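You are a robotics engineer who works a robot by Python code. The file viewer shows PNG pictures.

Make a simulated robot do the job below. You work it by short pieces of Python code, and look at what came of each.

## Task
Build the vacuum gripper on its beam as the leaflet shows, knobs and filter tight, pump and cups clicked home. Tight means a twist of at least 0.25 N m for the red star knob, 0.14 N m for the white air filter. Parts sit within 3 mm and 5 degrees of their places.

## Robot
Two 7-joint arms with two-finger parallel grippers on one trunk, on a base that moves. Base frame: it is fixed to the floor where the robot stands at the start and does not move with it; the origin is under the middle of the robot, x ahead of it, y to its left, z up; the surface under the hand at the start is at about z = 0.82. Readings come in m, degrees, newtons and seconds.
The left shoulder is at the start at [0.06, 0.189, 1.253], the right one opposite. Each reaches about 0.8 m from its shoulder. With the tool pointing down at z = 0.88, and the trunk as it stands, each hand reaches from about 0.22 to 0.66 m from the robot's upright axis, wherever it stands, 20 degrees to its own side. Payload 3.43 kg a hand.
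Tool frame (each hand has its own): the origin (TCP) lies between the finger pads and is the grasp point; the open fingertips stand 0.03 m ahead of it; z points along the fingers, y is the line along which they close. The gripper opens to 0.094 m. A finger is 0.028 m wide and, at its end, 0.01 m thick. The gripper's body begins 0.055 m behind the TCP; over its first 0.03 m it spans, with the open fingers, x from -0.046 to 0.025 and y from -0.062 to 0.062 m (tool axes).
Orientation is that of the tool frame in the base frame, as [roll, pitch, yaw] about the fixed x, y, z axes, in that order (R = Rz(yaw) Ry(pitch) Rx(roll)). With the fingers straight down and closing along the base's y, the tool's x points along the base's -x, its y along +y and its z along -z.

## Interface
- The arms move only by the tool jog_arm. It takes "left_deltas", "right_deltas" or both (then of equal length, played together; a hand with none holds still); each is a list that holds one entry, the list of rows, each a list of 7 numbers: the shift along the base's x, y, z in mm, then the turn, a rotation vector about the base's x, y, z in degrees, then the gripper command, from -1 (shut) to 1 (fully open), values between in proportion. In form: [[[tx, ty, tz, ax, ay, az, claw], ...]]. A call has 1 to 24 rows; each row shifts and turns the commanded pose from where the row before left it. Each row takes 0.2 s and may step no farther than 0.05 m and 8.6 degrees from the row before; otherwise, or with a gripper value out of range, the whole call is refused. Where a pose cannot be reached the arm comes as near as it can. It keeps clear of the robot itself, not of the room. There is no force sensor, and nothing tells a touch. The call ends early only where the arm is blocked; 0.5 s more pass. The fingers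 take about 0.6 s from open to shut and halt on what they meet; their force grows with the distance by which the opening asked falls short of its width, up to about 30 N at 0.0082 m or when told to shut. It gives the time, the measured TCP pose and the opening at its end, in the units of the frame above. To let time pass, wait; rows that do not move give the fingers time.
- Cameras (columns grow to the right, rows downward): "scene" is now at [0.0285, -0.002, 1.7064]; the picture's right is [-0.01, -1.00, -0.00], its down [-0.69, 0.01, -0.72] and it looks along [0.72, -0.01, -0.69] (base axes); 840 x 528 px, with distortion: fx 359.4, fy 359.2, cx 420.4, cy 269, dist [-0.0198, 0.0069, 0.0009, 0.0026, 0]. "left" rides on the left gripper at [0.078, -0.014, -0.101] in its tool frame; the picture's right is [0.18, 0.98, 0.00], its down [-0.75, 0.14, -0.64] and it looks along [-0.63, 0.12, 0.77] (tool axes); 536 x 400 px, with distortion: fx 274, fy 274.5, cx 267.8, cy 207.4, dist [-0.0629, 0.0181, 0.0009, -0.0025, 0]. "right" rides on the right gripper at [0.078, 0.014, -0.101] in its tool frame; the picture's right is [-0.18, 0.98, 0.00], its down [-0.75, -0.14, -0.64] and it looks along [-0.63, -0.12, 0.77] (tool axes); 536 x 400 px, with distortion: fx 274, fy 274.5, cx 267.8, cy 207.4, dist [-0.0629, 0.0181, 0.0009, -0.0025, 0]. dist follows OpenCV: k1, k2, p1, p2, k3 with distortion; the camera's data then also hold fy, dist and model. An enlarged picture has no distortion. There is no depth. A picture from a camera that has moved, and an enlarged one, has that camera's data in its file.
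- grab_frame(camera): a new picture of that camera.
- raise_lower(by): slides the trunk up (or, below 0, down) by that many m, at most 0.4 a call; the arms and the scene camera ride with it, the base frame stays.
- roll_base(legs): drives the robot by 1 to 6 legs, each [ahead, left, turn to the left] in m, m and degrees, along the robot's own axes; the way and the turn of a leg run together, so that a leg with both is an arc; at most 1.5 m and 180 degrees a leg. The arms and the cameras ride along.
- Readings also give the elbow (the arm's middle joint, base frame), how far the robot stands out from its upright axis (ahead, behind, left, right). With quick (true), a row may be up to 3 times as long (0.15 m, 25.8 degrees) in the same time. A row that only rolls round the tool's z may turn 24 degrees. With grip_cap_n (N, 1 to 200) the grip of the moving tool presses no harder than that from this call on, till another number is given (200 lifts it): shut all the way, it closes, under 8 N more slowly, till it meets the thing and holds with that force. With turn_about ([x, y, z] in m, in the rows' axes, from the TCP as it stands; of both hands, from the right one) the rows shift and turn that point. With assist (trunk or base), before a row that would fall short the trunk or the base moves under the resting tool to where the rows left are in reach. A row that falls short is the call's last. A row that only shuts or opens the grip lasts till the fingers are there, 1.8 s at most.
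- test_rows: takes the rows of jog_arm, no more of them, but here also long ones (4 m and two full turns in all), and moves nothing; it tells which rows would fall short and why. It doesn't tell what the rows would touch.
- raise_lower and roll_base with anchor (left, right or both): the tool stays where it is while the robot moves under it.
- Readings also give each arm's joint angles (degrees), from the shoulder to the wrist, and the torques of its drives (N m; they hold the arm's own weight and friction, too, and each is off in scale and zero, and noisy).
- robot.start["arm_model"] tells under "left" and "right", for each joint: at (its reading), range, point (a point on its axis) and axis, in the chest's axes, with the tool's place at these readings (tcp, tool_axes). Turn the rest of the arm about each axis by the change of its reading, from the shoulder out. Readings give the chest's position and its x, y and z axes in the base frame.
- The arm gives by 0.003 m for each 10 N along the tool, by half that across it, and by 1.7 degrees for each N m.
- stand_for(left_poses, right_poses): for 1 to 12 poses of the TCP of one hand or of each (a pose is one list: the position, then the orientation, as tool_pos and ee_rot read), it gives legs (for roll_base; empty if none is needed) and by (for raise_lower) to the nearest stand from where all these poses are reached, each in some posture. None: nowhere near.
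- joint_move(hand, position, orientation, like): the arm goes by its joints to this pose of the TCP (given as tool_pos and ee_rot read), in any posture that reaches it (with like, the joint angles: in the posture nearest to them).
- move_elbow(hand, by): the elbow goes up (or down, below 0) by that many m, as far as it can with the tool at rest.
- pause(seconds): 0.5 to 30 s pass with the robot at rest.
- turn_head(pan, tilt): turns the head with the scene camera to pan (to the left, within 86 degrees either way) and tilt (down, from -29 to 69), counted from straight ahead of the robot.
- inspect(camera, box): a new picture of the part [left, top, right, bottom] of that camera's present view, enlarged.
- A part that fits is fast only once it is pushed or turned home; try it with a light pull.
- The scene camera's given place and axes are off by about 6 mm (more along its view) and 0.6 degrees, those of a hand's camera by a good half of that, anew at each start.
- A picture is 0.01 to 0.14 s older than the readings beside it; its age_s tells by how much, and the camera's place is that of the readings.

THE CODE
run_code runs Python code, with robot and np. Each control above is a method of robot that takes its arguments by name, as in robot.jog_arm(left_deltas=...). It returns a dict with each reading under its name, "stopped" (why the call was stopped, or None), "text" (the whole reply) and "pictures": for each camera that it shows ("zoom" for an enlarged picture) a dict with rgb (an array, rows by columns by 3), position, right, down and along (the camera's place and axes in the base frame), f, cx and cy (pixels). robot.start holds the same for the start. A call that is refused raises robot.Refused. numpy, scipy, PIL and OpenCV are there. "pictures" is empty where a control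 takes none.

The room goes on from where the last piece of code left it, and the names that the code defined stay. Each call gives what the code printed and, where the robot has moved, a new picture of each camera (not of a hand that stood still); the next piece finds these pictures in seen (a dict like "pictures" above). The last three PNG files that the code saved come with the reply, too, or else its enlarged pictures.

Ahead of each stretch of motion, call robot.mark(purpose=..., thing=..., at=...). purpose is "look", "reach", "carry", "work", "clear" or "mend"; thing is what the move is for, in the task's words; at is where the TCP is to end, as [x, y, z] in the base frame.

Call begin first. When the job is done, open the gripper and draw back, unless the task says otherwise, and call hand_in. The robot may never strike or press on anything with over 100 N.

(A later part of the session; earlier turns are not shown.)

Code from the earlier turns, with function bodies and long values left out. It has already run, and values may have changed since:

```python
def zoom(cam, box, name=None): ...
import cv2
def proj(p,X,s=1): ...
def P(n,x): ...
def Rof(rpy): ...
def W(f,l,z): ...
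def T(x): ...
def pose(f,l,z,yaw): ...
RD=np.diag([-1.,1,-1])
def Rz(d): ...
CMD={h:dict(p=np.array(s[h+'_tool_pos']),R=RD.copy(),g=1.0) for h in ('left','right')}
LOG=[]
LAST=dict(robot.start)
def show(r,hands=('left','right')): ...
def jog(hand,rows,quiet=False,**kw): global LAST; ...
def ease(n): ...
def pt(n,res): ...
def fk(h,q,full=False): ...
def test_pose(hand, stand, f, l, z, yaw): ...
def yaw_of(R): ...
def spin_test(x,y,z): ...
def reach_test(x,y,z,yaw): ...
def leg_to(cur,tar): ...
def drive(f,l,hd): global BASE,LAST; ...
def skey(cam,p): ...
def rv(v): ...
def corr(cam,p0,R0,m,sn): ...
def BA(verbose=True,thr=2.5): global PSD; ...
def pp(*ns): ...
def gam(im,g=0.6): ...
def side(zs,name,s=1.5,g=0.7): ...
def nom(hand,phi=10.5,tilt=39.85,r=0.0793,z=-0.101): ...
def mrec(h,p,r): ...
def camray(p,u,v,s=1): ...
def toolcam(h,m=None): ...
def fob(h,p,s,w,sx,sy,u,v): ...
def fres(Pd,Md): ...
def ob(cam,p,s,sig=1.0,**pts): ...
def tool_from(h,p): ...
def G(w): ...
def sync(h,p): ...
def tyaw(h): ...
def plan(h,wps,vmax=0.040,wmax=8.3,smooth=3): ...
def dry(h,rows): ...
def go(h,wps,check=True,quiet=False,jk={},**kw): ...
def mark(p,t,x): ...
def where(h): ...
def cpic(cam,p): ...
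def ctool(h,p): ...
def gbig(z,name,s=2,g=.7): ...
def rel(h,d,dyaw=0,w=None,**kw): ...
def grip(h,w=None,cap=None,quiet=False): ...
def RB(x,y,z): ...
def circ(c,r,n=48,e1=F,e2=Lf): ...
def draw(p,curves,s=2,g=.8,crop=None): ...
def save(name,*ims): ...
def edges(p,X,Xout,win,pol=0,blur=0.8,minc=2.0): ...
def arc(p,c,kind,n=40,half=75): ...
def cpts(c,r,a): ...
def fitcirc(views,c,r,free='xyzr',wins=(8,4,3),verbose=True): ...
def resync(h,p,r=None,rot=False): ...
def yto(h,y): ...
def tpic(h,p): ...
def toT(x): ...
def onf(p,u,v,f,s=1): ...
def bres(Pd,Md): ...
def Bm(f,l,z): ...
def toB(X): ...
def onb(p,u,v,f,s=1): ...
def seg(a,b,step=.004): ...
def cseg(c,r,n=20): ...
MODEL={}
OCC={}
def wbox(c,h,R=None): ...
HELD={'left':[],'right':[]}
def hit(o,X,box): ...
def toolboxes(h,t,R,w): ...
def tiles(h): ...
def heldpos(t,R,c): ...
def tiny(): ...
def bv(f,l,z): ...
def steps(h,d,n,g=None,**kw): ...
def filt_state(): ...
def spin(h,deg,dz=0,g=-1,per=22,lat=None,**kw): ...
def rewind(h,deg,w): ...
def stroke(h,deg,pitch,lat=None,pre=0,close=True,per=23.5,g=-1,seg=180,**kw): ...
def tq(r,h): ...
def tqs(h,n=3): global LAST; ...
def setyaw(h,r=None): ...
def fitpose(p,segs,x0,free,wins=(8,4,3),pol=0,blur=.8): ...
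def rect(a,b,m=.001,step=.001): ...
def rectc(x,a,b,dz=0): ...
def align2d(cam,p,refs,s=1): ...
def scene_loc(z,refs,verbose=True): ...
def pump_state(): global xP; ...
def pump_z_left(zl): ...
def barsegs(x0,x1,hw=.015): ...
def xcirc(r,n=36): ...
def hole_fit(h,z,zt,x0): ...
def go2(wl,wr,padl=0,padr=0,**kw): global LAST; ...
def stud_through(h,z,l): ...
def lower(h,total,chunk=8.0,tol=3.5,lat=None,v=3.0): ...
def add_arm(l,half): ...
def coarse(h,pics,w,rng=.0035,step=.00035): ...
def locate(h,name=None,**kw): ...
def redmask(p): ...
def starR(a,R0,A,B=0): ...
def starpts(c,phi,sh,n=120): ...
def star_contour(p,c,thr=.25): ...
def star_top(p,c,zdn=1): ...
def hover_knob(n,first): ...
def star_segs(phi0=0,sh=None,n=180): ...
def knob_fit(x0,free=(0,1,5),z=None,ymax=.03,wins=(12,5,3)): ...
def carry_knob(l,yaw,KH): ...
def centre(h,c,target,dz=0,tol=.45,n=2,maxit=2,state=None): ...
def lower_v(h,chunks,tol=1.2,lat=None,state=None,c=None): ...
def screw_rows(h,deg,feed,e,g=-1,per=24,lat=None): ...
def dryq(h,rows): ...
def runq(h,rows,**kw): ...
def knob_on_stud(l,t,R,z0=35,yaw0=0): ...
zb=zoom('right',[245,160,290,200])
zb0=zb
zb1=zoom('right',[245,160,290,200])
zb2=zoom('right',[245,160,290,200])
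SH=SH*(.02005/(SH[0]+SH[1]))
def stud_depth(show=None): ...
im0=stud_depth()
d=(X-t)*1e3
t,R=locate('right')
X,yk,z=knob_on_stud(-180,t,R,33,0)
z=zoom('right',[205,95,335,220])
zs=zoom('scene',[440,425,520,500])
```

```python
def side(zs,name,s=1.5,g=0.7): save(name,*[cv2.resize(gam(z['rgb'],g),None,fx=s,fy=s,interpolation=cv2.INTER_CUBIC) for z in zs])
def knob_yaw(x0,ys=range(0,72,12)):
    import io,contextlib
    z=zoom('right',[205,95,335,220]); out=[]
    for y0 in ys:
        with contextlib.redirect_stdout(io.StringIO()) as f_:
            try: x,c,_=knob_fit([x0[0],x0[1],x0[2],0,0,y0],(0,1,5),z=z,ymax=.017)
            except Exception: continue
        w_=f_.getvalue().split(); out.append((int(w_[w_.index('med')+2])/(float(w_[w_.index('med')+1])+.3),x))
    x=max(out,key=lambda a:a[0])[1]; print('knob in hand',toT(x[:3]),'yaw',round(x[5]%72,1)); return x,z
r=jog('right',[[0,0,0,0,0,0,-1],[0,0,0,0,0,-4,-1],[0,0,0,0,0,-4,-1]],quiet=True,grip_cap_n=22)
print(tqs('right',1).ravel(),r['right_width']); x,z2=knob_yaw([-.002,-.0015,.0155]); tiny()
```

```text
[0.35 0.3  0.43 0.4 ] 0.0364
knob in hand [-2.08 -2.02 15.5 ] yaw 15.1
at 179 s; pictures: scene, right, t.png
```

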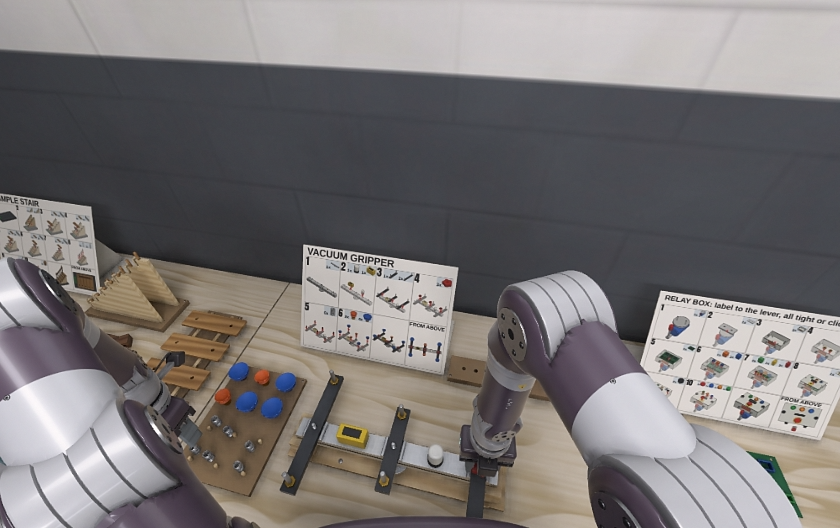

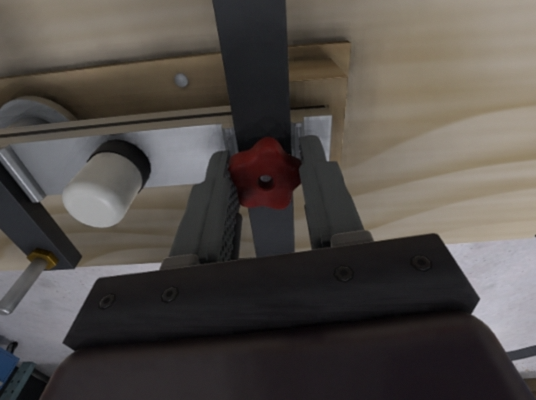

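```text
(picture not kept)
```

```python
OCC['knob',-180]=wbox(Bm(0,-180,23),(20,20,11)); MODEL.pop(('stud',-180)); HELD['right']=[]
mark('clear','red star knob',Bm(0,-180,110))
w=G(.054); rows=[[0,0,0,0,0,0,w]]+[[0,0,7,0,0,23.5,w]]*8
r=runq('right',rows,grip_cap_n=200)
def reach_knob(k):
    setyaw('right'); dy=yto('right',90); p0=CMD['right']['p'].copy()
    mark('reach','red star knob',np.r_[k[:2],.877])
    mid=p0*.35+k*.65; mid[2]=.995
    r=go('right',[(mid,dy*.85,.054),(np.r_[k[:2],.935],dy,.054),(np.r_[k[:2],.897],dy,.054,.02)])
    p,t,R=where('right'); e=R.T@(k-t); print('expected',toT(e))
    x,c,z=knob_fit(np.r_[e,0,0,0]); x2,c2,z=knob_fit(x,(0,1,2,5),z=z); return t,R,e,x,x2,z
t,R,e,x,x2,z=reach_knob(W(.8596,-.5386,.8585)); tp=tpic('right',z)
save('a.png',draw(tp,[starpts(x2[:3]+[0,0,.001],np.radians(x2[5]),SH)],1))
```

```text
t 181.7 stopped None
right pos [ 0.4974 -0.5079  0.999 ] T [ 0.6009 -0.3799  0.999 ] err mm [ 1.8  1.7 -1.1] rot err [-0.1 -0.   0.3] w 0.0545
   q [-17.9, 21.3, 30.3, 129.4, 4.8, -1.1, 12.1] tq [0.79, -6.64, -5.08, -0.09, -0.02, 0.04, -0.15]
t 185.2 stopped None
right pos [ 0.7152 -0.7222  0.8949] T [ 0.8622 -0.5383  0.8949] err mm [ 2.6 -0.3 -2.1] rot err [ 0.1  -0.02 -0.1 ] w 0.0545
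   q [17.8, 66.1, 9.2, 77.7, 0.3, 27.0, -94.7] tq [0.35, -13.07, -7.31, -1.98, -0.11, -0.11, -0.09]
right cam-tool T [ 859.7 -537.7  894.1] minus cmd (T) [ 0.1  0.9 -2.9] rot [ 0.19 -0.03 -0.34] yaw 89.66
expected [ 0.98  0.13 35.55]
knob [ 0.65  0.58 35.55] yaw -0.4 med 0.59 85 | bore [1.1 0.9] 4.51
knob [ 1.56  0.72 34.26] yaw -0.5 med 0.51 85 | bore [1.83 1.  ] 4.47
at 185 s; pictures: scene, right, a.png
```

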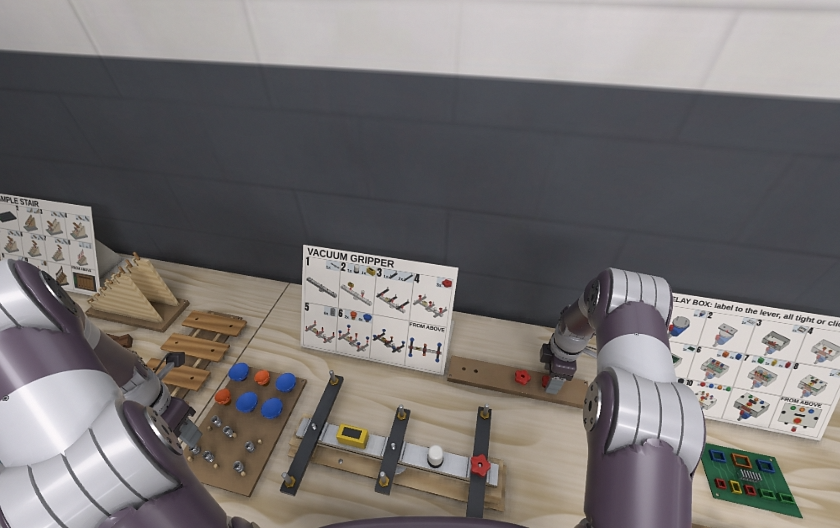

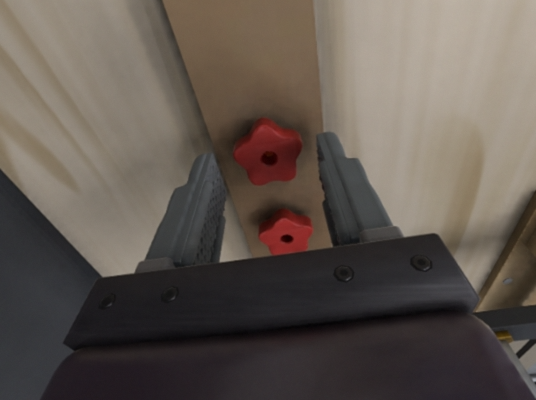

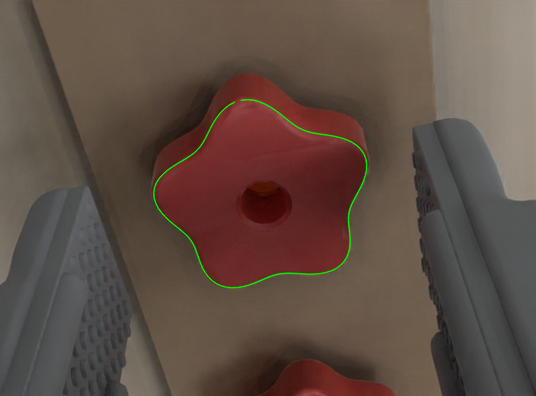

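```python
def grasp_knob(t,R,x,x2):
    CMD['right']['p']=t.copy(); CMD['right']['R']=Rz(yaw_of(R))@RD
    xm=x2*.8+x*.2; g=t+R@np.array([xm[0],xm[1],xm[2]-.0172]); mark('reach','red star knob',g)
    go('right',[(g,-xm[5],None)],vmax=.009,smooth=2,quiet=True)
    r=grip('right',cap=20); xK,cK,z=knob_fit([0,0,.0172,0,0,0],(0,1,2,5),ymax=.017); return xK
xK=grasp_knob(t,R,x,x2); KH=xK[:3].copy(); HELD['right']=[((0,0,27),(23,21,11))]
r=carry_knob(0,219,KH)
t,R=locate('right'); xK,cK,z=knob_fit(xK,(0,1,2,5),ymax=.017); print('knob bottom B',toB(heldpos(t,R,xK[:3]+[0,0,.02]))); tiny()
```

```text
t 187.4 stopped None
right pos [ 0.7136 -0.7237  0.8783] T [ 0.8609 -0.5401  0.8783] err mm [ 1.6 -1.5  1.6] rot err [-0.1   0.02  0.12] w 0.0378
   q [18.0, 68.5, 9.5, 75.9, 0.2, 25.9, -95.3] tq [0.2, -13.09, -7.31, -2.05, -0.21, 0.09, -0.1]
knob [-1.3   0.11 18.48] yaw 0.1 med 0.54 80 | bore [-0.99  0.09] 4.33
t 192.4 stopped None
right pos [ 0.541  -0.3327  0.967 ] T [ 0.603  -0.1993  0.967 ] err mm [ 1.1 -0.   1.7] rot err [-0.22  0.23  0.4 ] w 0.0378
   q [-42.8, 40.6, 19.9, 104.1, 0.0, 15.5, -163.2] tq [0.15, -10.44, -6.26, -1.16, -0.2, -0.09, -0.11]
locate right tool B [ 2.7   2.22 72.2 ] sn [ 0.83  0.03 -1.57] [-0.09 -0.03  0.05] sd [0.2  0.21 0.15] n 129 inl 0.81 cmd B [ 1.94  1.2  72.48] yaw -140.79 tilt [-0.11 -0.36]
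knob [-1.01  0.16 18.13] yaw 0.4 med 0.41 75 | bore [-1.53  0.12] 4.97
knob bottom B [ 1.95  1.23 34.08]
at 192 s; pictures: scene, right, t.png
```

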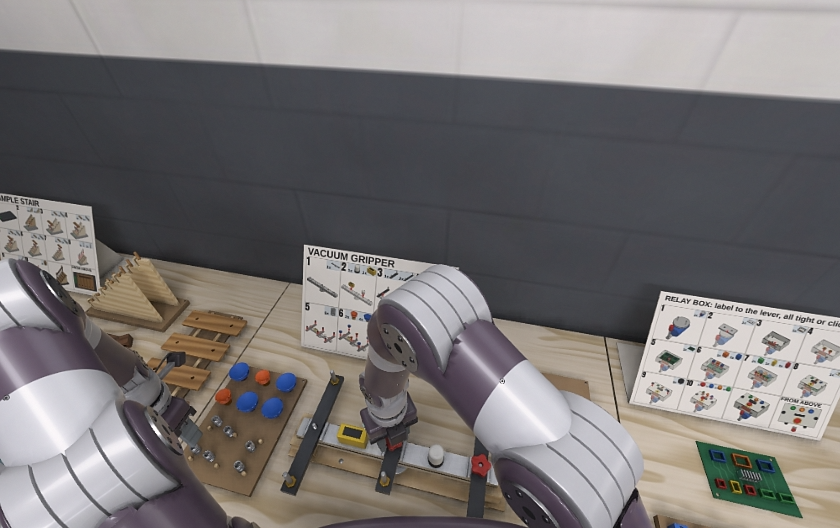

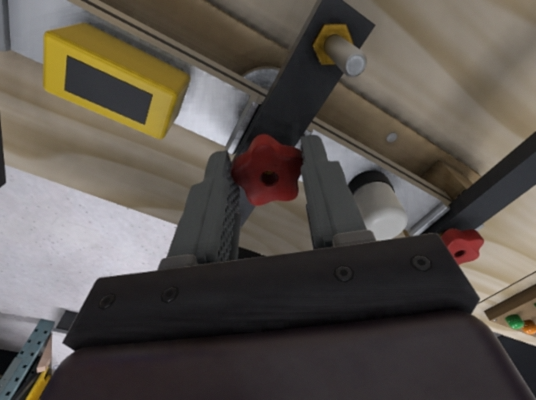

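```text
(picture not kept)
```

```python
KH=np.array([-.0011,.0001,.0183])
t,R=centre('right',KH+[0,0,.02],Bm(0,0,28),dz=4.3,state=(t,R),maxit=1)
d=(Bm(0,0,0)-heldpos(t,R,KH+[0,0,.02]))*1e3; d[2]=0
mark('work','red star knob',Bm(0,0,52))
t,R=lower_v('right',[6,6],lat=d*.7,state=(t,R),c=KH+[0,0,.02]); xK,cK,z=knob_fit(xK,(0,1,2,5),ymax=.017); tiny()
```

```text
locate right tool B [ 1.17  0.98 68.7 ] sn [ 0.34  0.39 -2.03] [-0.12 -0.03  0.01] sd [0.2  0.22 0.15] n 129 inl 0.81 cmd B [ 0.1  -0.01 68.18] yaw -140.82 tilt [-0.16 -0.34]
  held B [ 0.27 -0.02 30.41]
down 6 lag -0.2 held B [ 0.07  0.28 24.2 ] tq [0.61, -10.6, -6.34, -1.32, -0.08, -0.07, -0.15] w 0.0378
down 6 lag 2.3 held B [ 0.4  -0.13 20.71] tq [0.37, -8.57, -5.16, -0.84, 0.06, 0.23, -0.15] w 0.0378
knob [-1.    0.09 18.54] yaw 0.1 med 0.51 80 | bore [-1.43  0.06] 5.07
at 195 s; pictures: scene, right, t.png
```

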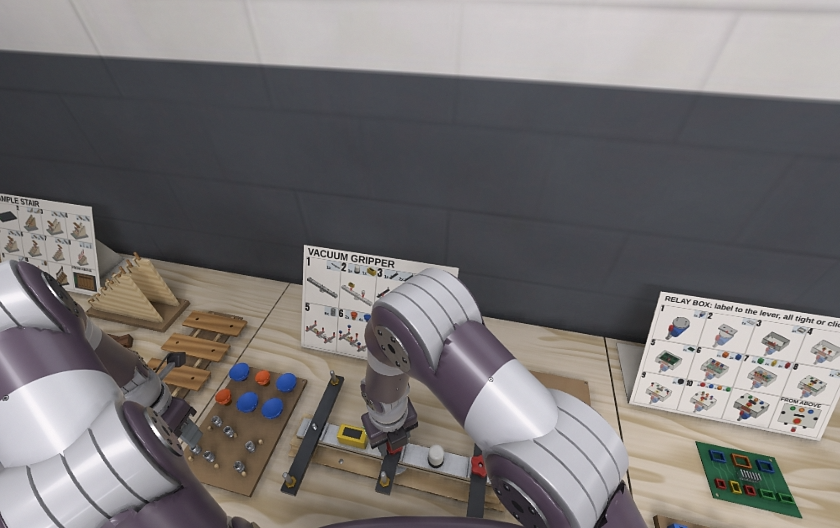

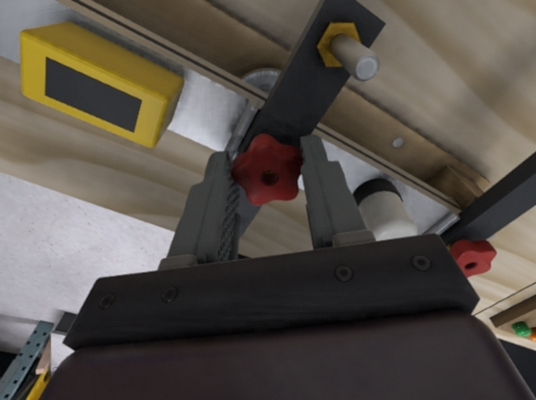

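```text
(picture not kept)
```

```python
for dg in (396,360,332): print(dg,dry('right',screw_rows('right',dg,0,(-.001,0)))[:100])
r=runq('right',screw_rows('right',324,.6,(-.001,0)),grip_cap_n=15)
def rewind_c(h,deg,w,e=(0,0),dz=0):
    """open and wind back; e is the offset of the thing's axis, which the hand's axis takes over"""
    d=CMD[h]['R']@np.array([e[0],e[1],0])*1e3+[0,0,dz]; n=int(np.ceil(deg/24))
    rows=[[0,0,0,0,0,0,G(w)]]+[list(d/n)+[0,0,deg/n,G(w)]]*n
    return runq(h,rows)
r=rewind_c('right',324,.053,(-.001,0))
t,R=locate('right'); X,yk,z=knob_on_stud(0,t,R,39,36); zb=zoom('right',[243,155,293,200]); side([zb],'a.png',.8,.5)
```

```text
396 right hand would fall short: row 15, 16, 17 (row 15: joint 7 at its end (1 is at the shoulder); shor
360 right hand would fall short: row 15 (row 15: joint 7 at its end (1 is at the shoulder); short by 0.0
332 every row is in reach
t 198.1 stopped None
right pos [ 0.5395 -0.3325  0.9505] T [ 0.6015 -0.1995  0.9505] err mm [2.2 0.4 2.1] rot err [0.14 0.26 0.3 ] w 0.0377
   q [-42.8, 44.8, 17.6, 105.0, 1.7, 12.6, 159.1] tq [0.44, -8.76, -5.92, -1.04, -0.1, 0.18, -0.15]
t 202.0 stopped None
right pos [ 0.5388 -0.3341  0.9502] T [ 0.6012 -0.2012  0.9502] err mm [ 2.  -0.3  1.8] rot err [0.   0.22 0.3 ] w 0.0526
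   q [-42.8, 42.7, 21.8, 102.5, 0.9, 13.0, -164.3] tq [0.55, -9.52, -6.37, -1.4, -0.19, -0.02, -0.1]
locate right tool B [ 0.82 -0.63 56.26] sn [ 0.66 -0.19 -1.9 ] [-0.04 -0.01  0.1 ] sd [0.2  0.3  0.18] n 108 inl 0.67 cmd B [-0.87 -0.63 55.58] yaw -140.66 tilt [-0.33 -0.09]
knob [-0.09 -0.91 17.26] yaw 35.5 med 0.62 80 | bore [ 0.14 -0.29] 4.58
knob top B [ 0.02 -0.04 38.9 ] in tool [-0.16 -0.92 17.37]
at 202 s; pictures: scene, right, a.png
```

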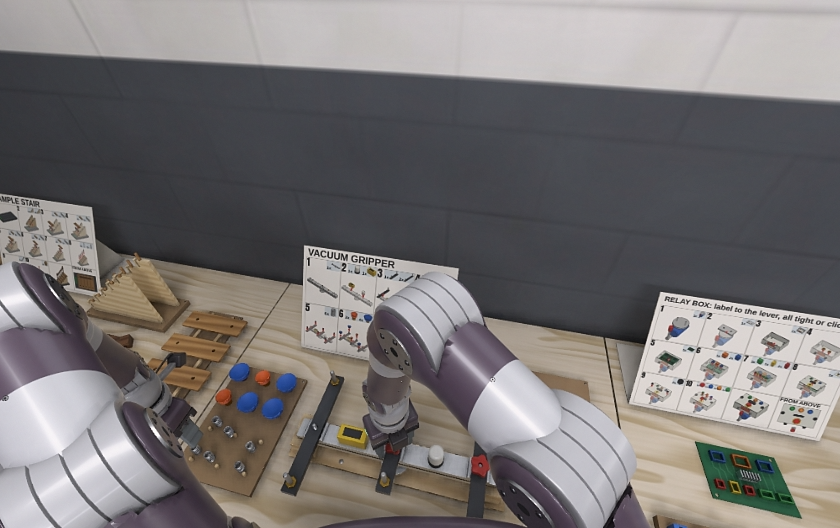

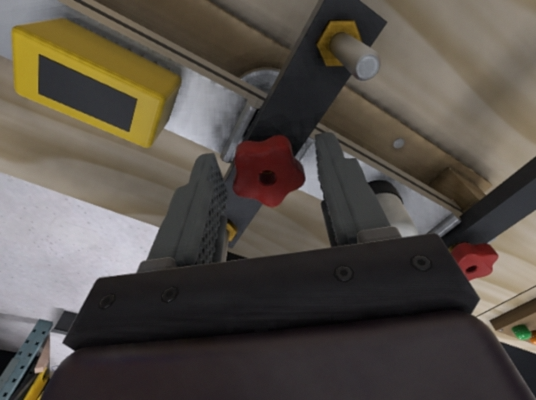

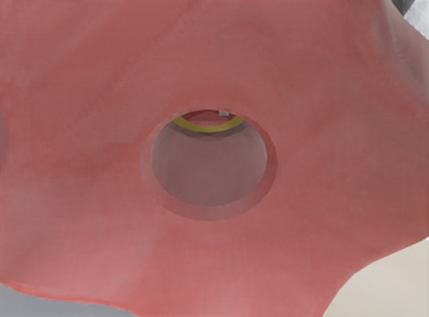

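```python
def regrip_stroke(l,t,R,X,deg=324,gain=.8):
    d=(X-t)*1e3*gain; d[2]=0
    rows=([list(d)+[0,0,0,G(.049)]] if np.linalg.norm(d)>.4 else [])+[[0,0,0,0,0,0,-1]]
    jog('right',rows,quiet=True,grip_cap_n=15)
    r=runq('right',screw_rows('right',deg,1.5*deg/360,(0,0))); return r
ph=36
for i in range(2):
    r=regrip_stroke(0,t,R,X)
    if tq(r,'right')[0]>0: print('torque'); break
    r=rewind_c('right',324,.053); ph=36-ph
    t,R=locate('right'); X,yk,z=knob_on_stud(0,t,R,toB(X)[2]-1.35,ph)
zb=zoom('right',[243,155,293,200]); side([zb],'a.png',.8,.5)
```

```text
t 206.8 stopped None
right pos [ 0.5386 -0.3354  0.9494] T [ 0.6013 -0.2025  0.9494] err mm [ 2.3 -2.2  2.4] rot err [0.14 0.04 0.2 ] w 0.0381
   q [-42.9, 42.8, 22.3, 102.2, 0.7, 12.6, 160.2] tq [0.6, -10.24, -6.6, -1.14, -0.03, 0.0, -0.15]
t 210.4 stopped None
right pos [ 0.5371 -0.3342  0.9487] T [ 0.5996 -0.2017  0.9487] err mm [ 0.8 -1.   1.7] rot err [0.27 0.13 0.6 ] w 0.0527
   q [-42.9, 43.4, 21.8, 102.5, 1.5, 12.3, -165.0] tq [0.54, -10.16, -6.16, -1.3, -0.17, 0.0, -0.16]
locate right tool B [ 0.62  0.22 54.26] sn [ 1.87  0.66 -2.1 ] [-0.04  0.01 -0.06] sd [0.22 0.27 0.21] n 61 inl 0.46 cmd B [-1.51 -0.16 54.23] yaw -140.56 tilt [-0.4   0.05]
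knob [ 1.7   0.51 16.72] yaw -1.6 med 0.64 84 | bore [1.76 0.65] 4.3
knob top B [ 0.13 -0.22 34.07] in tool [-0.56  0.13 20.19]
t 215.1 stopped None
right pos [ 0.5387 -0.3344  0.9487] T [ 0.6012 -0.2015  0.9487] err mm [ 2.9 -1.   3. ] rot err [-0.13  0.18  0.3 ] w 0.0379
   q [-42.8, 41.1, 26.5, 99.3, 0.7, 13.1, 160.1] tq [0.53, -9.23, -6.2, -1.16, 0.03, 0.0, -0.23]
t 218.9 stopped None
right pos [ 0.5385 -0.3339  0.9481] T [ 0.6009 -0.2011  0.9481] err mm [ 2.7 -0.5  2.4] rot err [0.14 0.18 0.5 ] w 0.0531
   q [-43.1, 39.8, 29.0, 97.6, 0.6, 13.6, -163.8] tq [0.3, -9.71, -6.56, -1.57, -0.08, 0.07, -0.23]
locate right tool B [-0.87 -0.43 54.26] sn [ 1.15  0.16 -1.64] [-0.02 -0.02  0.12] sd [0.2  0.26 0.17] n 110 inl 0.74 cmd B [-1.9  -0.51 52.88] yaw -140.44 tilt [-0.19 -0.1 ]
knob [-2.07 -0.36 21.54] yaw 35.6 med 0.7 72 | bore [-1.3  -0.25] 4.27
knob top B [-0.03  0.06 37.44] in tool [ 1.01  0.17 16.82]
at 219 s; pictures: scene, a.png
```

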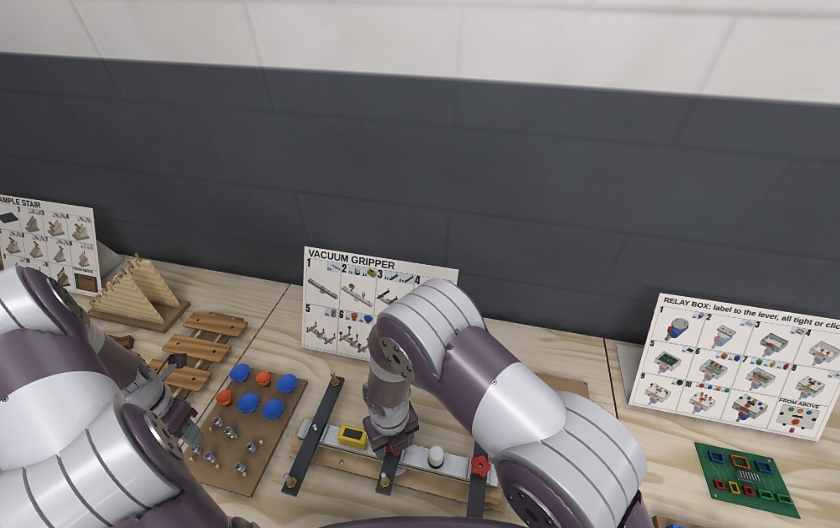

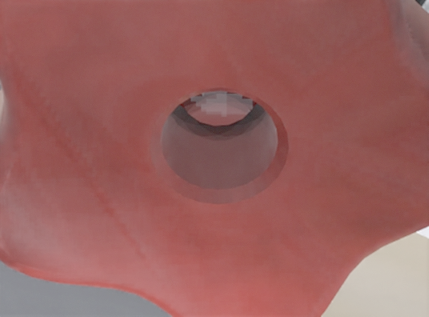

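```python
r=regrip_stroke(0,t,R,X,deg=288,gain=.6)
if tq(r,'right')[0]<0:
    r=runq('right',screw_rows('right',36,.1,(0,0)))
x,z2=knob_yaw([0,0,.017]); zb=zoom('right',[243,155,293,200]); side([zb],'a.png',.8,.5)
```

```text
t 223.0 stopped None
right pos [ 0.5371 -0.3341  0.9475] T [ 0.5996 -0.2016  0.9475] err mm [ 0.7 -0.8  3. ] rot err [-0.11  0.09  0.2 ] w 0.0377
   q [-43.0, 41.4, 27.2, 98.3, 0.0, 13.1, 125.2] tq [0.66, -10.15, -6.33, -1.05, -0.08, 0.21, -0.04]
t 223.7 stopped None
right pos [ 0.5371 -0.3342  0.9474] T [ 0.5996 -0.2017  0.9474] err mm [ 0.7 -0.9  3. ] rot err [-0.04  0.14  0.2 ] w 0.0377
   q [-42.9, 41.1, 27.6, 98.2, 0.5, 13.1, 160.5] tq [1.38, -10.37, -6.26, -0.59, -0.21, 0.33, -0.04]
knob in hand [ 0.52 -0.09 17.  ] yaw 35.9
at 224 s; pictures: scene, right, a.png
```

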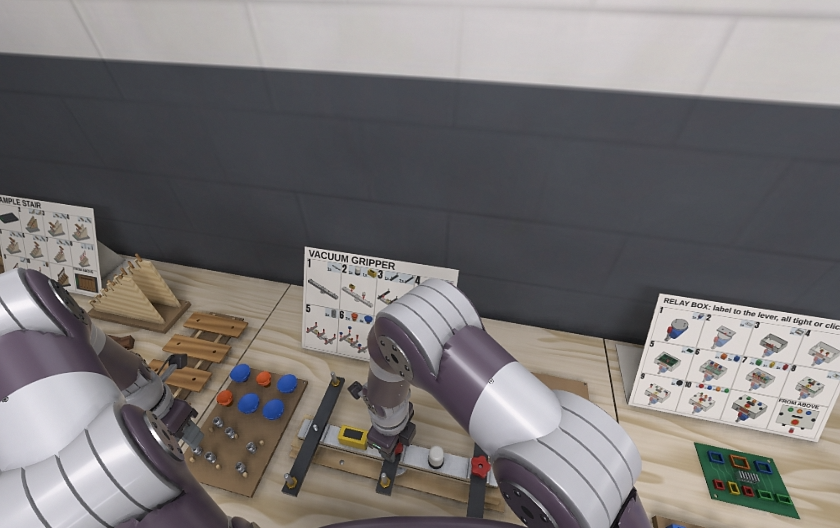

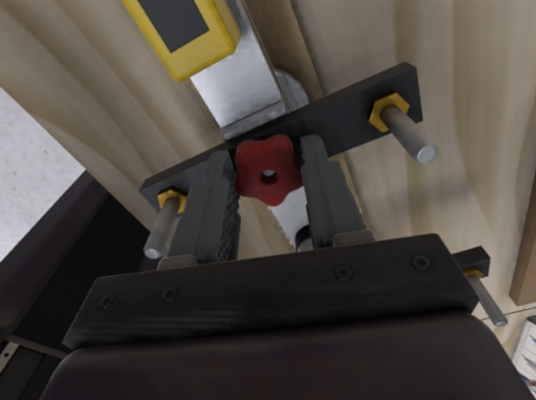

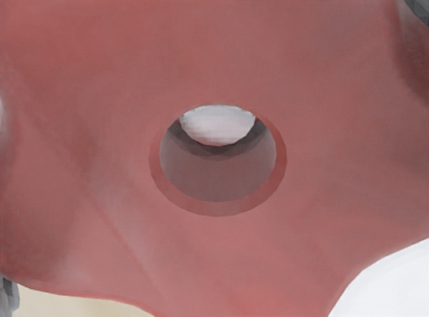

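```python
def tighten(maxdeg,first=40,step=14,goal=.40,cap=22):
    jog('right',[[0,0,0,0,0,0,-1]],quiet=True,grip_cap_n=cap); tot=0
    while tot<maxdeg:
        a=first if tot==0 else step; n=int(np.ceil(a/20)); r=jog('right',[[0,0,0,0,0,-a/n,-1]]*n,quiet=True); tot+=a
        j7,j5=tq(r,'right'); print(tot,'torque J7',round(j7+.125,2),'J5',round(j5+.09,2),'w',r['right_width'],'q7',r['right_joint angles'][6])
        if j7+.125>=goal or r.get('stopped'): return True
        if j7+.125>.17: step=7
    return False
r=rewind_c('right',216,.053,(.0003,0))
ok=tighten(205,first=50,step=20); print(ok); x,z2=knob_yaw([0,0,.017]); zb=zoom('right',[243,155,293,200]); side([zb],'a.png',.8,.5)
```

```text
t 226.4 stopped None
right pos [ 0.5394 -0.3338  0.9463] T [ 0.6017 -0.2008  0.9463] err mm [ 2.9 -0.8  1.9] rot err [-0.06 -0.31  0.6 ] w 0.0531
   q [-43.1, 40.2, 29.4, 97.1, -1.0, 13.0, -54.4] tq [0.39, -9.86, -6.29, -1.3, -0.2, -0.02, -0.15]
50 torque J7 0.04 J5 -0.1 w 0.0378 q7 -4.3
70 torque J7 -0.05 J5 0.01 w 0.0378 q7 15.6
90 torque J7 0.01 J5 0.12 w 0.0378 q7 35.7
110 torque J7 0.01 J5 -0.07 w 0.0378 q7 55.2
130 torque J7 -0.05 J5 -0.02 w 0.0378 q7 74.8
150 torque J7 0.14 J5 0.26 w 0.0378 q7 94.5
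170 torque J7 0.1 J5 0.4 w 0.0369 q7 114.3
190 torque J7 0.51 J5 0.68 w 0.0372 q7 135.5
True
knob in hand [-0.48 -1.18 17.  ] yaw 11.2
at 233 s; pictures: scene, right, a.png
```

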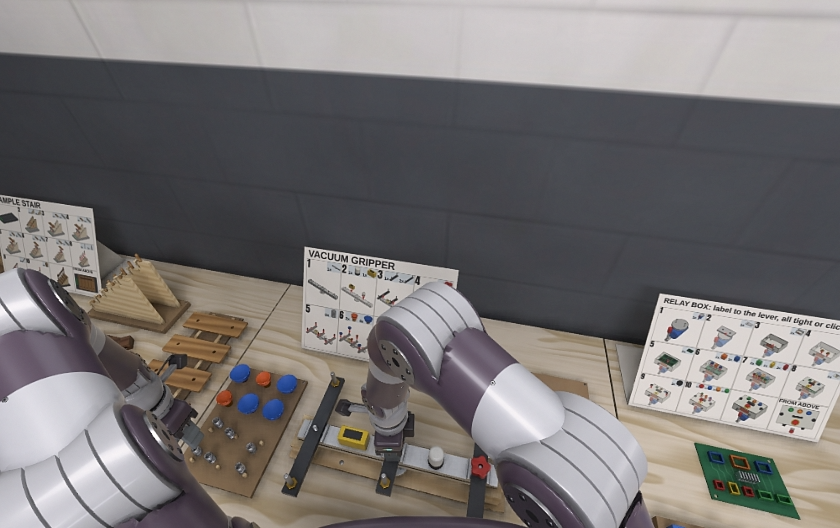

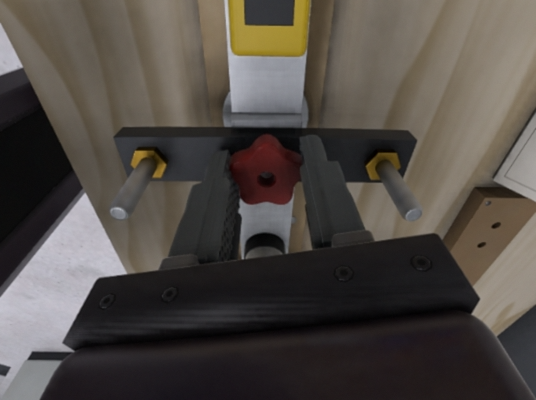

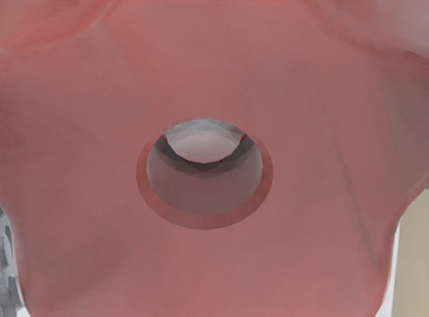

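```python
OCC['knob',0]=wbox(Bm(0,0,23),(20,20,11)); MODEL.pop(('stud',0)); HELD['right']=[]
mark('clear','red star knob',Bm(0,0,110))
w=G(.054); rows=[[0,0,0,0,0,0,w]]+[[0,0,10,0,0,21,w]]*6
r=runq('right',rows,grip_cap_n=200)
t,R,e,x,x2,z=reach_knob(W(.8596,-.4707,.8585)); tp=tpic('right',z)
save('a.png',draw(tp,[starpts(x2[:3]+[0,0,.001],np.radians(x2[5]),SH)],.8))
```

```text
t 235.5 stopped None
right pos [ 0.5388 -0.3339  1.0082] T [ 0.6012 -0.201   1.0082] err mm [ 2.3 -0.9  3.8] rot err [-0.03 -0.14  0.3 ] w 0.054
   q [-43.0, 31.6, 26.2, 102.5, 0.1, 19.5, 8.8] tq [0.74, -9.1, -6.48, -1.69, 0.01, -0.01, -0.13]
t 238.9 stopped None
right pos [ 0.7298 -0.6577  0.8992] T [ 0.8615 -0.4722  0.8992] err mm [ 1.5 -1.9  2.2] rot err [-0.07 -0.29 -0.5 ] w 0.054
   q [9.7, 61.0, 19.3, 71.5, 0.2, 27.8, -86.2] tq [0.45, -13.13, -7.32, -2.07, -0.12, -0.09, -0.08]
right cam-tool T [ 860.4 -471.9  899.1] minus cmd (T) [ 0.8 -1.2  2.1] rot [ 0.1  -0.39 -0.44] yaw 89.56
expected [-1.1   1.04 40.55]
knob [-2.39  0.44 40.55] yaw -0.4 med 0.55 85 | bore [-1.83  0.72] 4.52
knob [-0.97  0.67 38.51] yaw -0.6 med 0.53 84 | bore [-0.69  0.9 ] 4.46
at 239 s; pictures: scene, right, a.png
```

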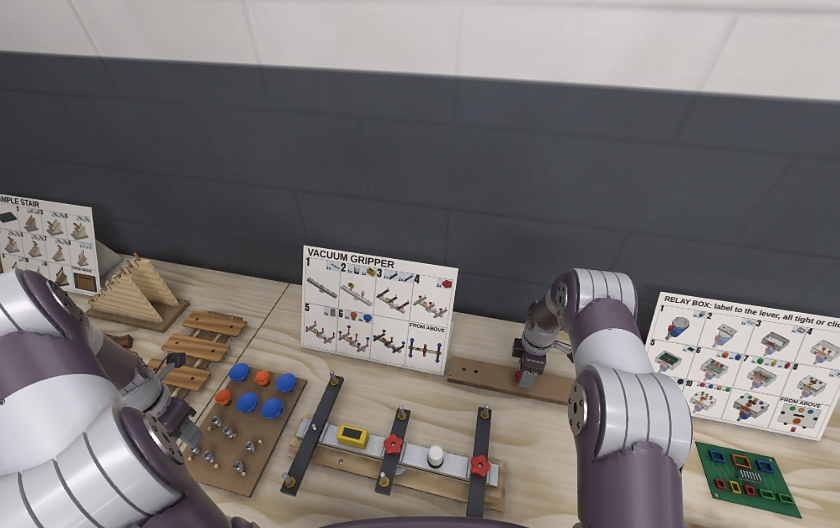

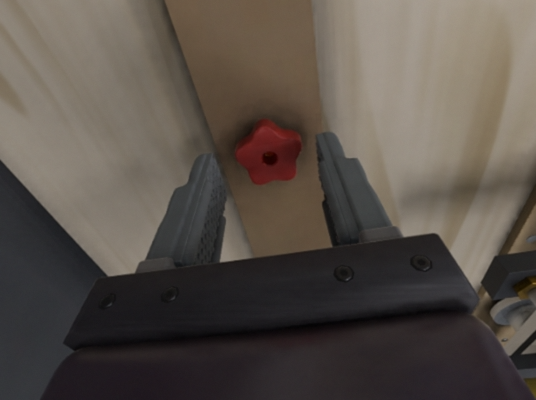

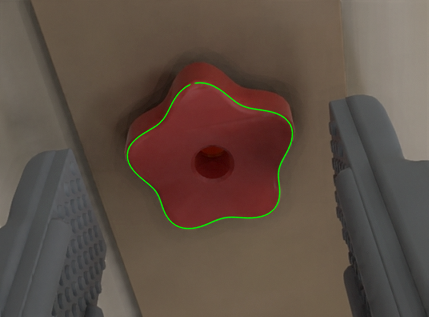

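```python
xK=grasp_knob(t,R,x,x2); KH=xK[:3].copy(); HELD['right']=[((0,0,27),(23,21,11))]
r=carry_knob(180,231,KH)
t,R=locate('right',name='a.png'); xK,cK,z=knob_fit(xK,(0,1,2,5),ymax=.017); print('knob bottom B',toB(heldpos(t,R,xK[:3]+[0,0,.02])))
print(dry('right',[[0,0,-15,0,0,0,-1]]+screw_rows('right',326,0,(0,0)))[:200])
```

```text
t 241.0 stopped None
right pos [ 0.7298 -0.6567  0.8773] T [ 0.8613 -0.4712  0.8773] err mm [ 1.2 -0.9 -0. ] rot err [-0.17  0.14  0.39] w 0.0378
   q [9.3, 64.7, 19.2, 68.8, -0.3, 27.2, -86.3] tq [-0.09, -11.4, -6.92, -2.3, -0.07, -0.04, -0.09]
knob [ 0.35  0.16 17.19] yaw 0.4 med 0.52 80 | bore [0.65 0.14] 4.36
t 246.2 stopped None
right pos [ 0.5812 -0.1567  0.9644] T [ 0.6017 -0.0188  0.9644] err mm [1.2 1.6 0.4] rot err [0.1 0.2 0.1] w 0.0378
   q [-53.9, 63.2, 11.9, 59.6, 0.4, 45.3, -164.3] tq [0.27, -13.07, -8.3, -3.27, -0.13, -0.08, -0.12]
locate right tool B [  1.02 179.87  69.91] sn [ 0.77 -0.84 -2.61] [-0.02 -0.02 -0.02] sd [0.28 0.26 0.44] n 67 inl 0.81 cmd B [  0.66 180.13  71.19] yaw -128.88 tilt [-0.39 -0.11]
knob [ 0.43  0.06 17.07] yaw 0.1 med 0.52 80 | bore [0.08 0.01] 5.08
knob bottom B [  1.08 180.09  32.84]
every row is in reach
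at 246 s; pictures: scene, right, a.png
```

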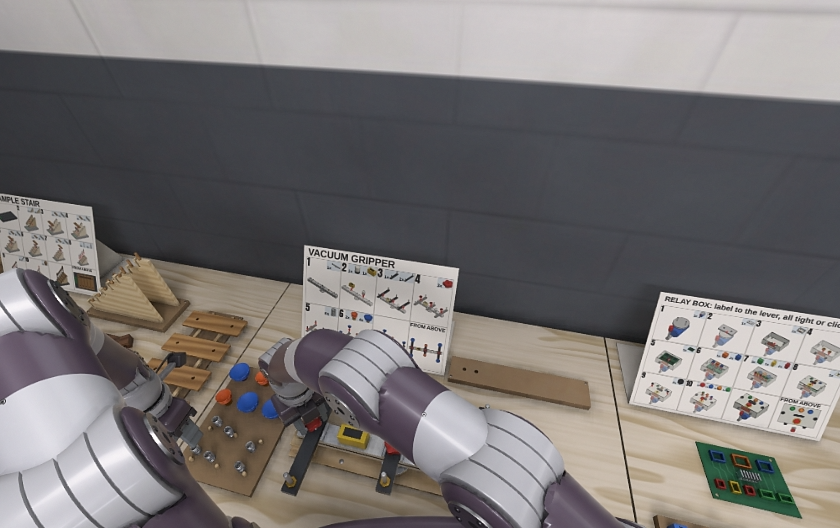

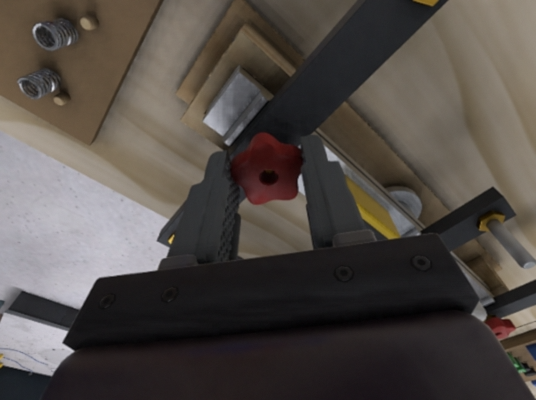

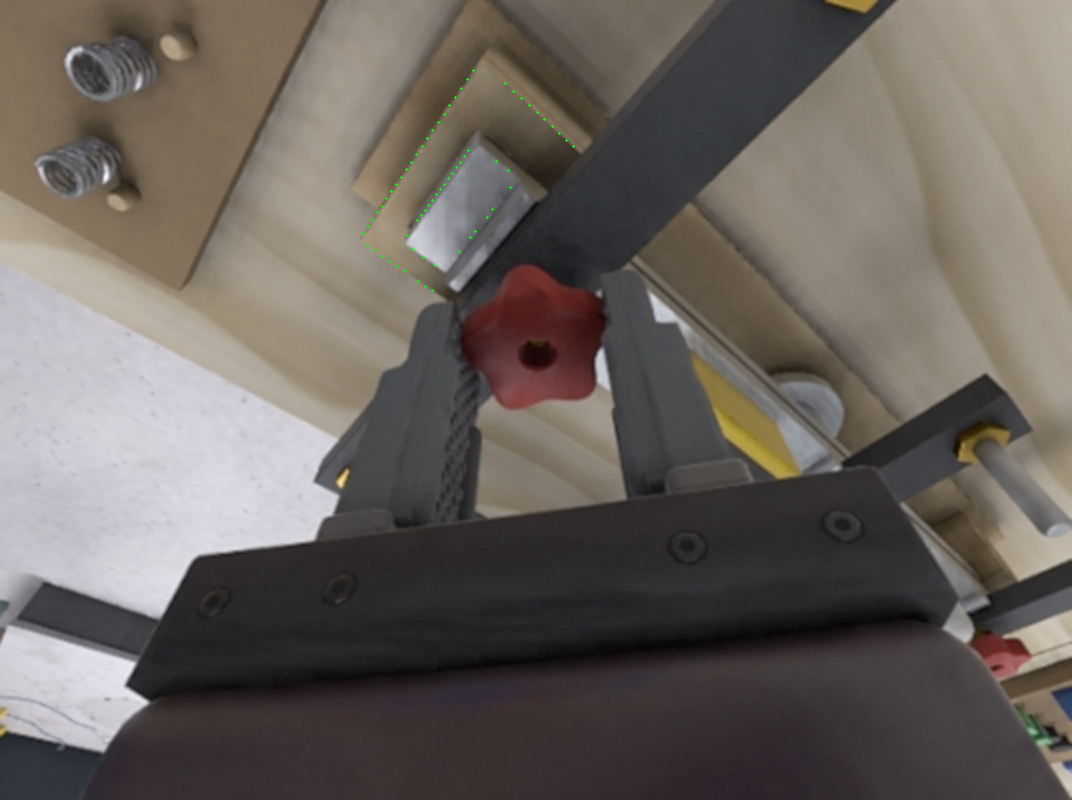

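```python
KH=np.array([.0004,.0001,.0171])
t,R=centre('right',KH+[0,0,.02],Bm(0,180,28),dz=3,state=(t,R),maxit=1)
d=(Bm(0,180,0)-heldpos(t,R,KH+[0,0,.02]))*1e3; d[2]=0
mark('work','red star knob',Bm(0,180,52))
t,R=lower_v('right',[5.5,6],lat=d*.7,state=(t,R),c=KH+[0,0,.02]); xK,cK,z=knob_fit(xK,(0,1,2,5),ymax=.017); tiny()
```

```text
locate right tool B [  0.04 180.05  66.94] sn [-0.39 -0.95 -1.7 ] [-0.02 -0.01 -0.01] sd [0.28 0.26 0.53] n 57 inl 0.89 cmd B [ -0.44 180.08  68.19] yaw -128.83 tilt [-0.36 -0.18]
  held B [  0.13 180.18  29.84]
down 5.5 lag -0.7 held B [  0.18 179.75  23.67] tq [0.26, -14.22, -8.31, -3.06, -0.06, -0.09, -0.13] w 0.0378
down 6 lag 1.7 held B [  0.22 179.21  20.02] tq [0.0, -11.63, -7.77, -3.47, 0.22, -0.8, -0.12] w 0.0378
knob [ 0.41  0.04 17.22] yaw -0.0 med 0.54 80 | bore [-0.02  0.02] 5.09
at 249 s; pictures: scene, right, t.png
```

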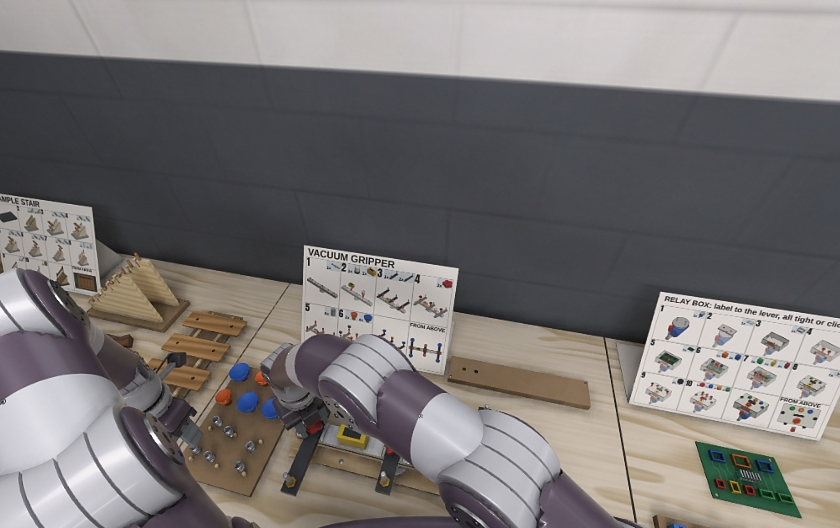

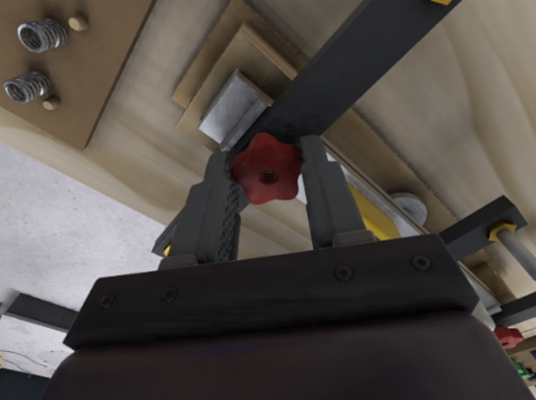

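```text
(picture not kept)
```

```python
r=runq('right',screw_rows('right',324,.5,(.0004,0)),grip_cap_n=15); ph=0; zbs=[]
for i in range(3):
    if tq(r,'right')[0]>0.05: print('torque'); break
    r=rewind_c('right',324,.053,(.0004,0) if i==0 else (0,0)); ph=36-ph
    x,c,z=knob_fit([0,0,.016,0,0,ph],(0,1,5)); x,c,z=knob_fit(x,(0,1,2,5),z=z); zbs.append(zoom('right',[243,155,293,200]))
    if np.linalg.norm(x[:2])>.003 or abs(x[5]-ph)>5: print('check'); break
    R=CMD['right']['R']; r=regrip_stroke(180,np.zeros(3),R,R@x[:3],gain=.6)
zbs.append(zoom('right',[243,155,293,200])); side(zbs,'a.png',.65,.5)
```

```text
t 252.2 stopped None
right pos [ 0.5804 -0.1575  0.9499] T [ 0.6011 -0.0198  0.9499] err mm [1.4 0.8 0.9] rot err [-0.01  0.32  0.3 ] w 0.038
   q [-54.0, 64.3, 14.1, 56.9, 0.4, 44.8, 159.7] tq [0.55, -14.34, -9.17, -4.17, -0.27, -0.9, -0.06]
t 255.9 stopped None
right pos [ 0.581  -0.158   0.9497] T [ 0.6018 -0.0201  0.9497] err mm [ 1.9 -0.1  0.7] rot err [-0.04  0.22  0.8 ] w 0.0531
   q [-53.9, 65.7, 11.5, 58.7, 0.3, 44.2, -164.8] tq [0.4, -13.53, -8.49, -3.35, -0.17, 0.04, -0.11]
knob [-0.07  0.   16.  ] yaw 35.1 med 0.54 80 | bore [-0.51  0.13] 5.07
knob [ 1.08  0.27 14.58] yaw 35.0 med 0.35 80 | bore [0.44 0.3 ] 5.02
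t 260.4 stopped None
right pos [ 0.58   -0.1574  0.9485] T [ 0.6007 -0.0197  0.9485] err mm [0.3 0.3 0.9] rot err [0.01 0.41 0.5 ] w 0.0376
   q [-53.9, 65.1, 13.5, 56.8, 0.6, 44.7, 159.2] tq [1.18, -14.01, -8.82, -3.53, -0.59, -0.52, -0.2]
t 264.8 stopped None
right pos [ 0.5811 -0.1584  0.9493] T [ 0.602  -0.0205  0.9493] err mm [ 1.4 -0.7  1.7] rot err [-0.06  0.08  0.2 ] w 0.053
   q [-54.0, 64.1, 15.1, 56.1, 0.1, 44.5, -164.1] tq [0.67, -13.5, -8.27, -3.07, -0.06, 0.03, -0.17]
knob [ 0.1   0.33 16.  ] yaw -1.7 med 0.55 84 | bore [-0.42  0.36] 5.07
knob [-0.25  0.29 16.43] yaw -1.7 med 0.59 84 | bore [-0.7   0.32] 5.09
t 269.0 stopped None
right pos [ 0.5806 -0.1574  0.9472] T [ 0.6012 -0.0196  0.9472] err mm [0.9 0.3 0.9] rot err [-0.05  0.54  0.4 ] w 0.0378
   q [-53.9, 66.1, 12.5, 57.0, 0.5, 44.7, 159.5] tq [1.92, -13.54, -9.04, -4.0, -0.97, -0.49, -0.07]
t 272.7 stopped None
right pos [ 0.581  -0.1568  0.9475] T [ 0.6015 -0.0189  0.9475] err mm [1.3 0.9 1.2] rot err [-0.04  0.22  0.7 ] w 0.0529
   q [-54.0, 65.1, 14.5, 56.0, 0.2, 44.4, -164.6] tq [0.34, -13.52, -8.47, -3.17, -0.15, -0.08, -0.17]
knob [ 0.05  0.22 16.  ] yaw 33.9 med 0.43 79 | bore [-0.66  0.25] 4.86
knob [ 0.73  0.38 15.16] yaw 33.8 med 0.41 79 | bore [-0.08  0.4 ] 4.86
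t 277.3 stopped None
right pos [ 0.5812 -0.1575  0.9474] T [ 0.6018 -0.0196  0.9474] err mm [1.  0.1 2.5] rot err [-0.11  0.34  0.2 ] w 0.038
   q [-54.0, 64.9, 15.7, 54.7, 0.4, 44.8, 159.7] tq [-0.04, -13.67, -8.19, -3.12, -0.16, -0.17, -0.08]
at 277 s; pictures: scene, right, a.png
```

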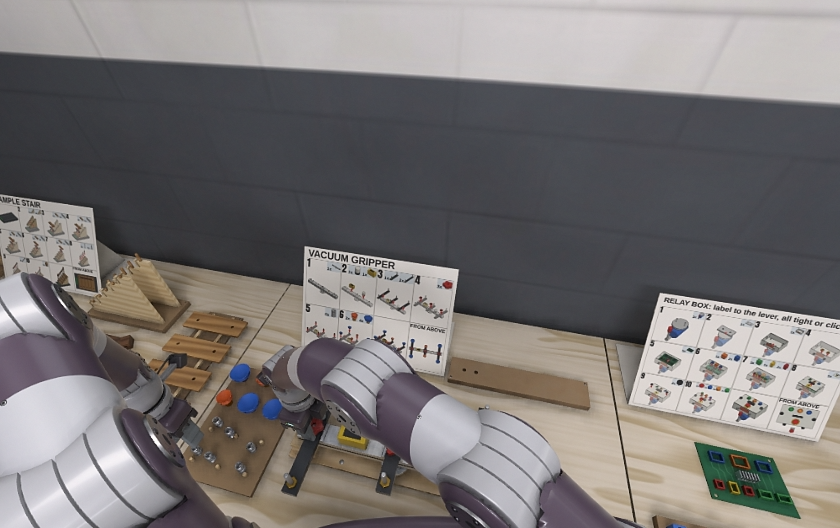

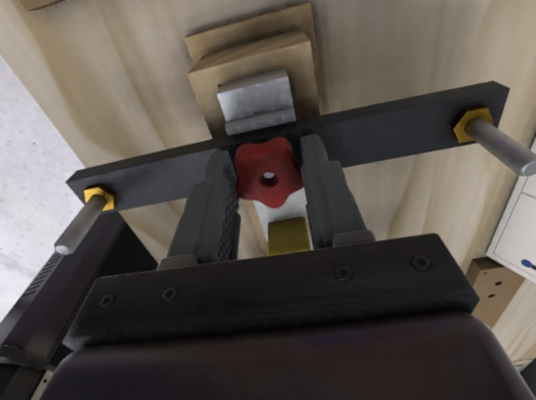

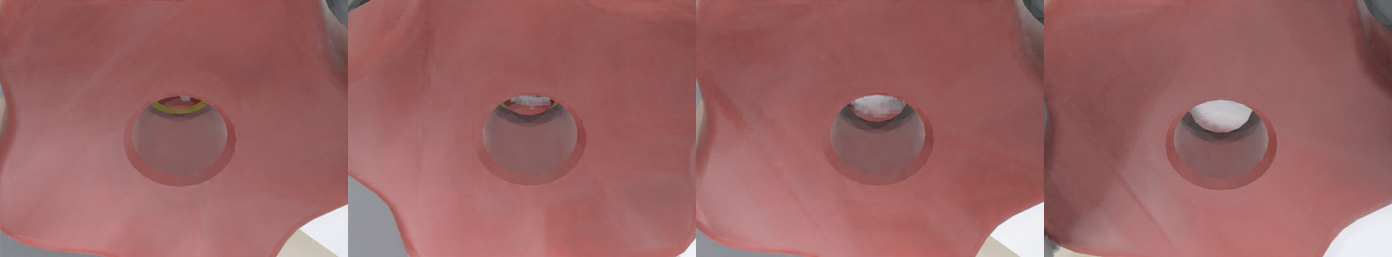

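```python
r=rewind_c('right',252,.053)
ok=tighten(240,first=125,step=18); print(ok); x,z2=knob_yaw([0,0,.016]); zb=zoom('right',[243,155,293,200]); side([zb],'a.png',.65,.5)
```

```text
t 280.3 stopped None
right pos [ 0.5834 -0.1571  0.9453] T [ 0.6039 -0.0187  0.9453] err mm [3.2 0.5 0.4] rot err [ 0.03 -0.14  0.7 ] w 0.0529
   q [-54.0, 64.4, 16.4, 54.4, -0.1, 44.6, -92.4] tq [0.36, -13.98, -8.03, -2.97, -0.22, -0.07, -0.08]
125 torque J7 0.05 J5 -0.86 w 0.0378 q7 32.4
143 torque J7 0.1 J5 -0.55 w 0.0378 q7 50.6
161 torque J7 0.23 J5 -0.03 w 0.0375 q7 68.2
168 torque J7 0.17 J5 0.84 w 0.037 q7 75.4
175 torque J7 0.26 J5 1.44 w 0.0362 q7 81.9
182 torque J7 0.46 J5 1.28 w 0.0364 q7 89.6
True
knob in hand [ 3.5  2.  16. ] yaw 52.4
at 287 s; pictures: scene, right, a.png
```

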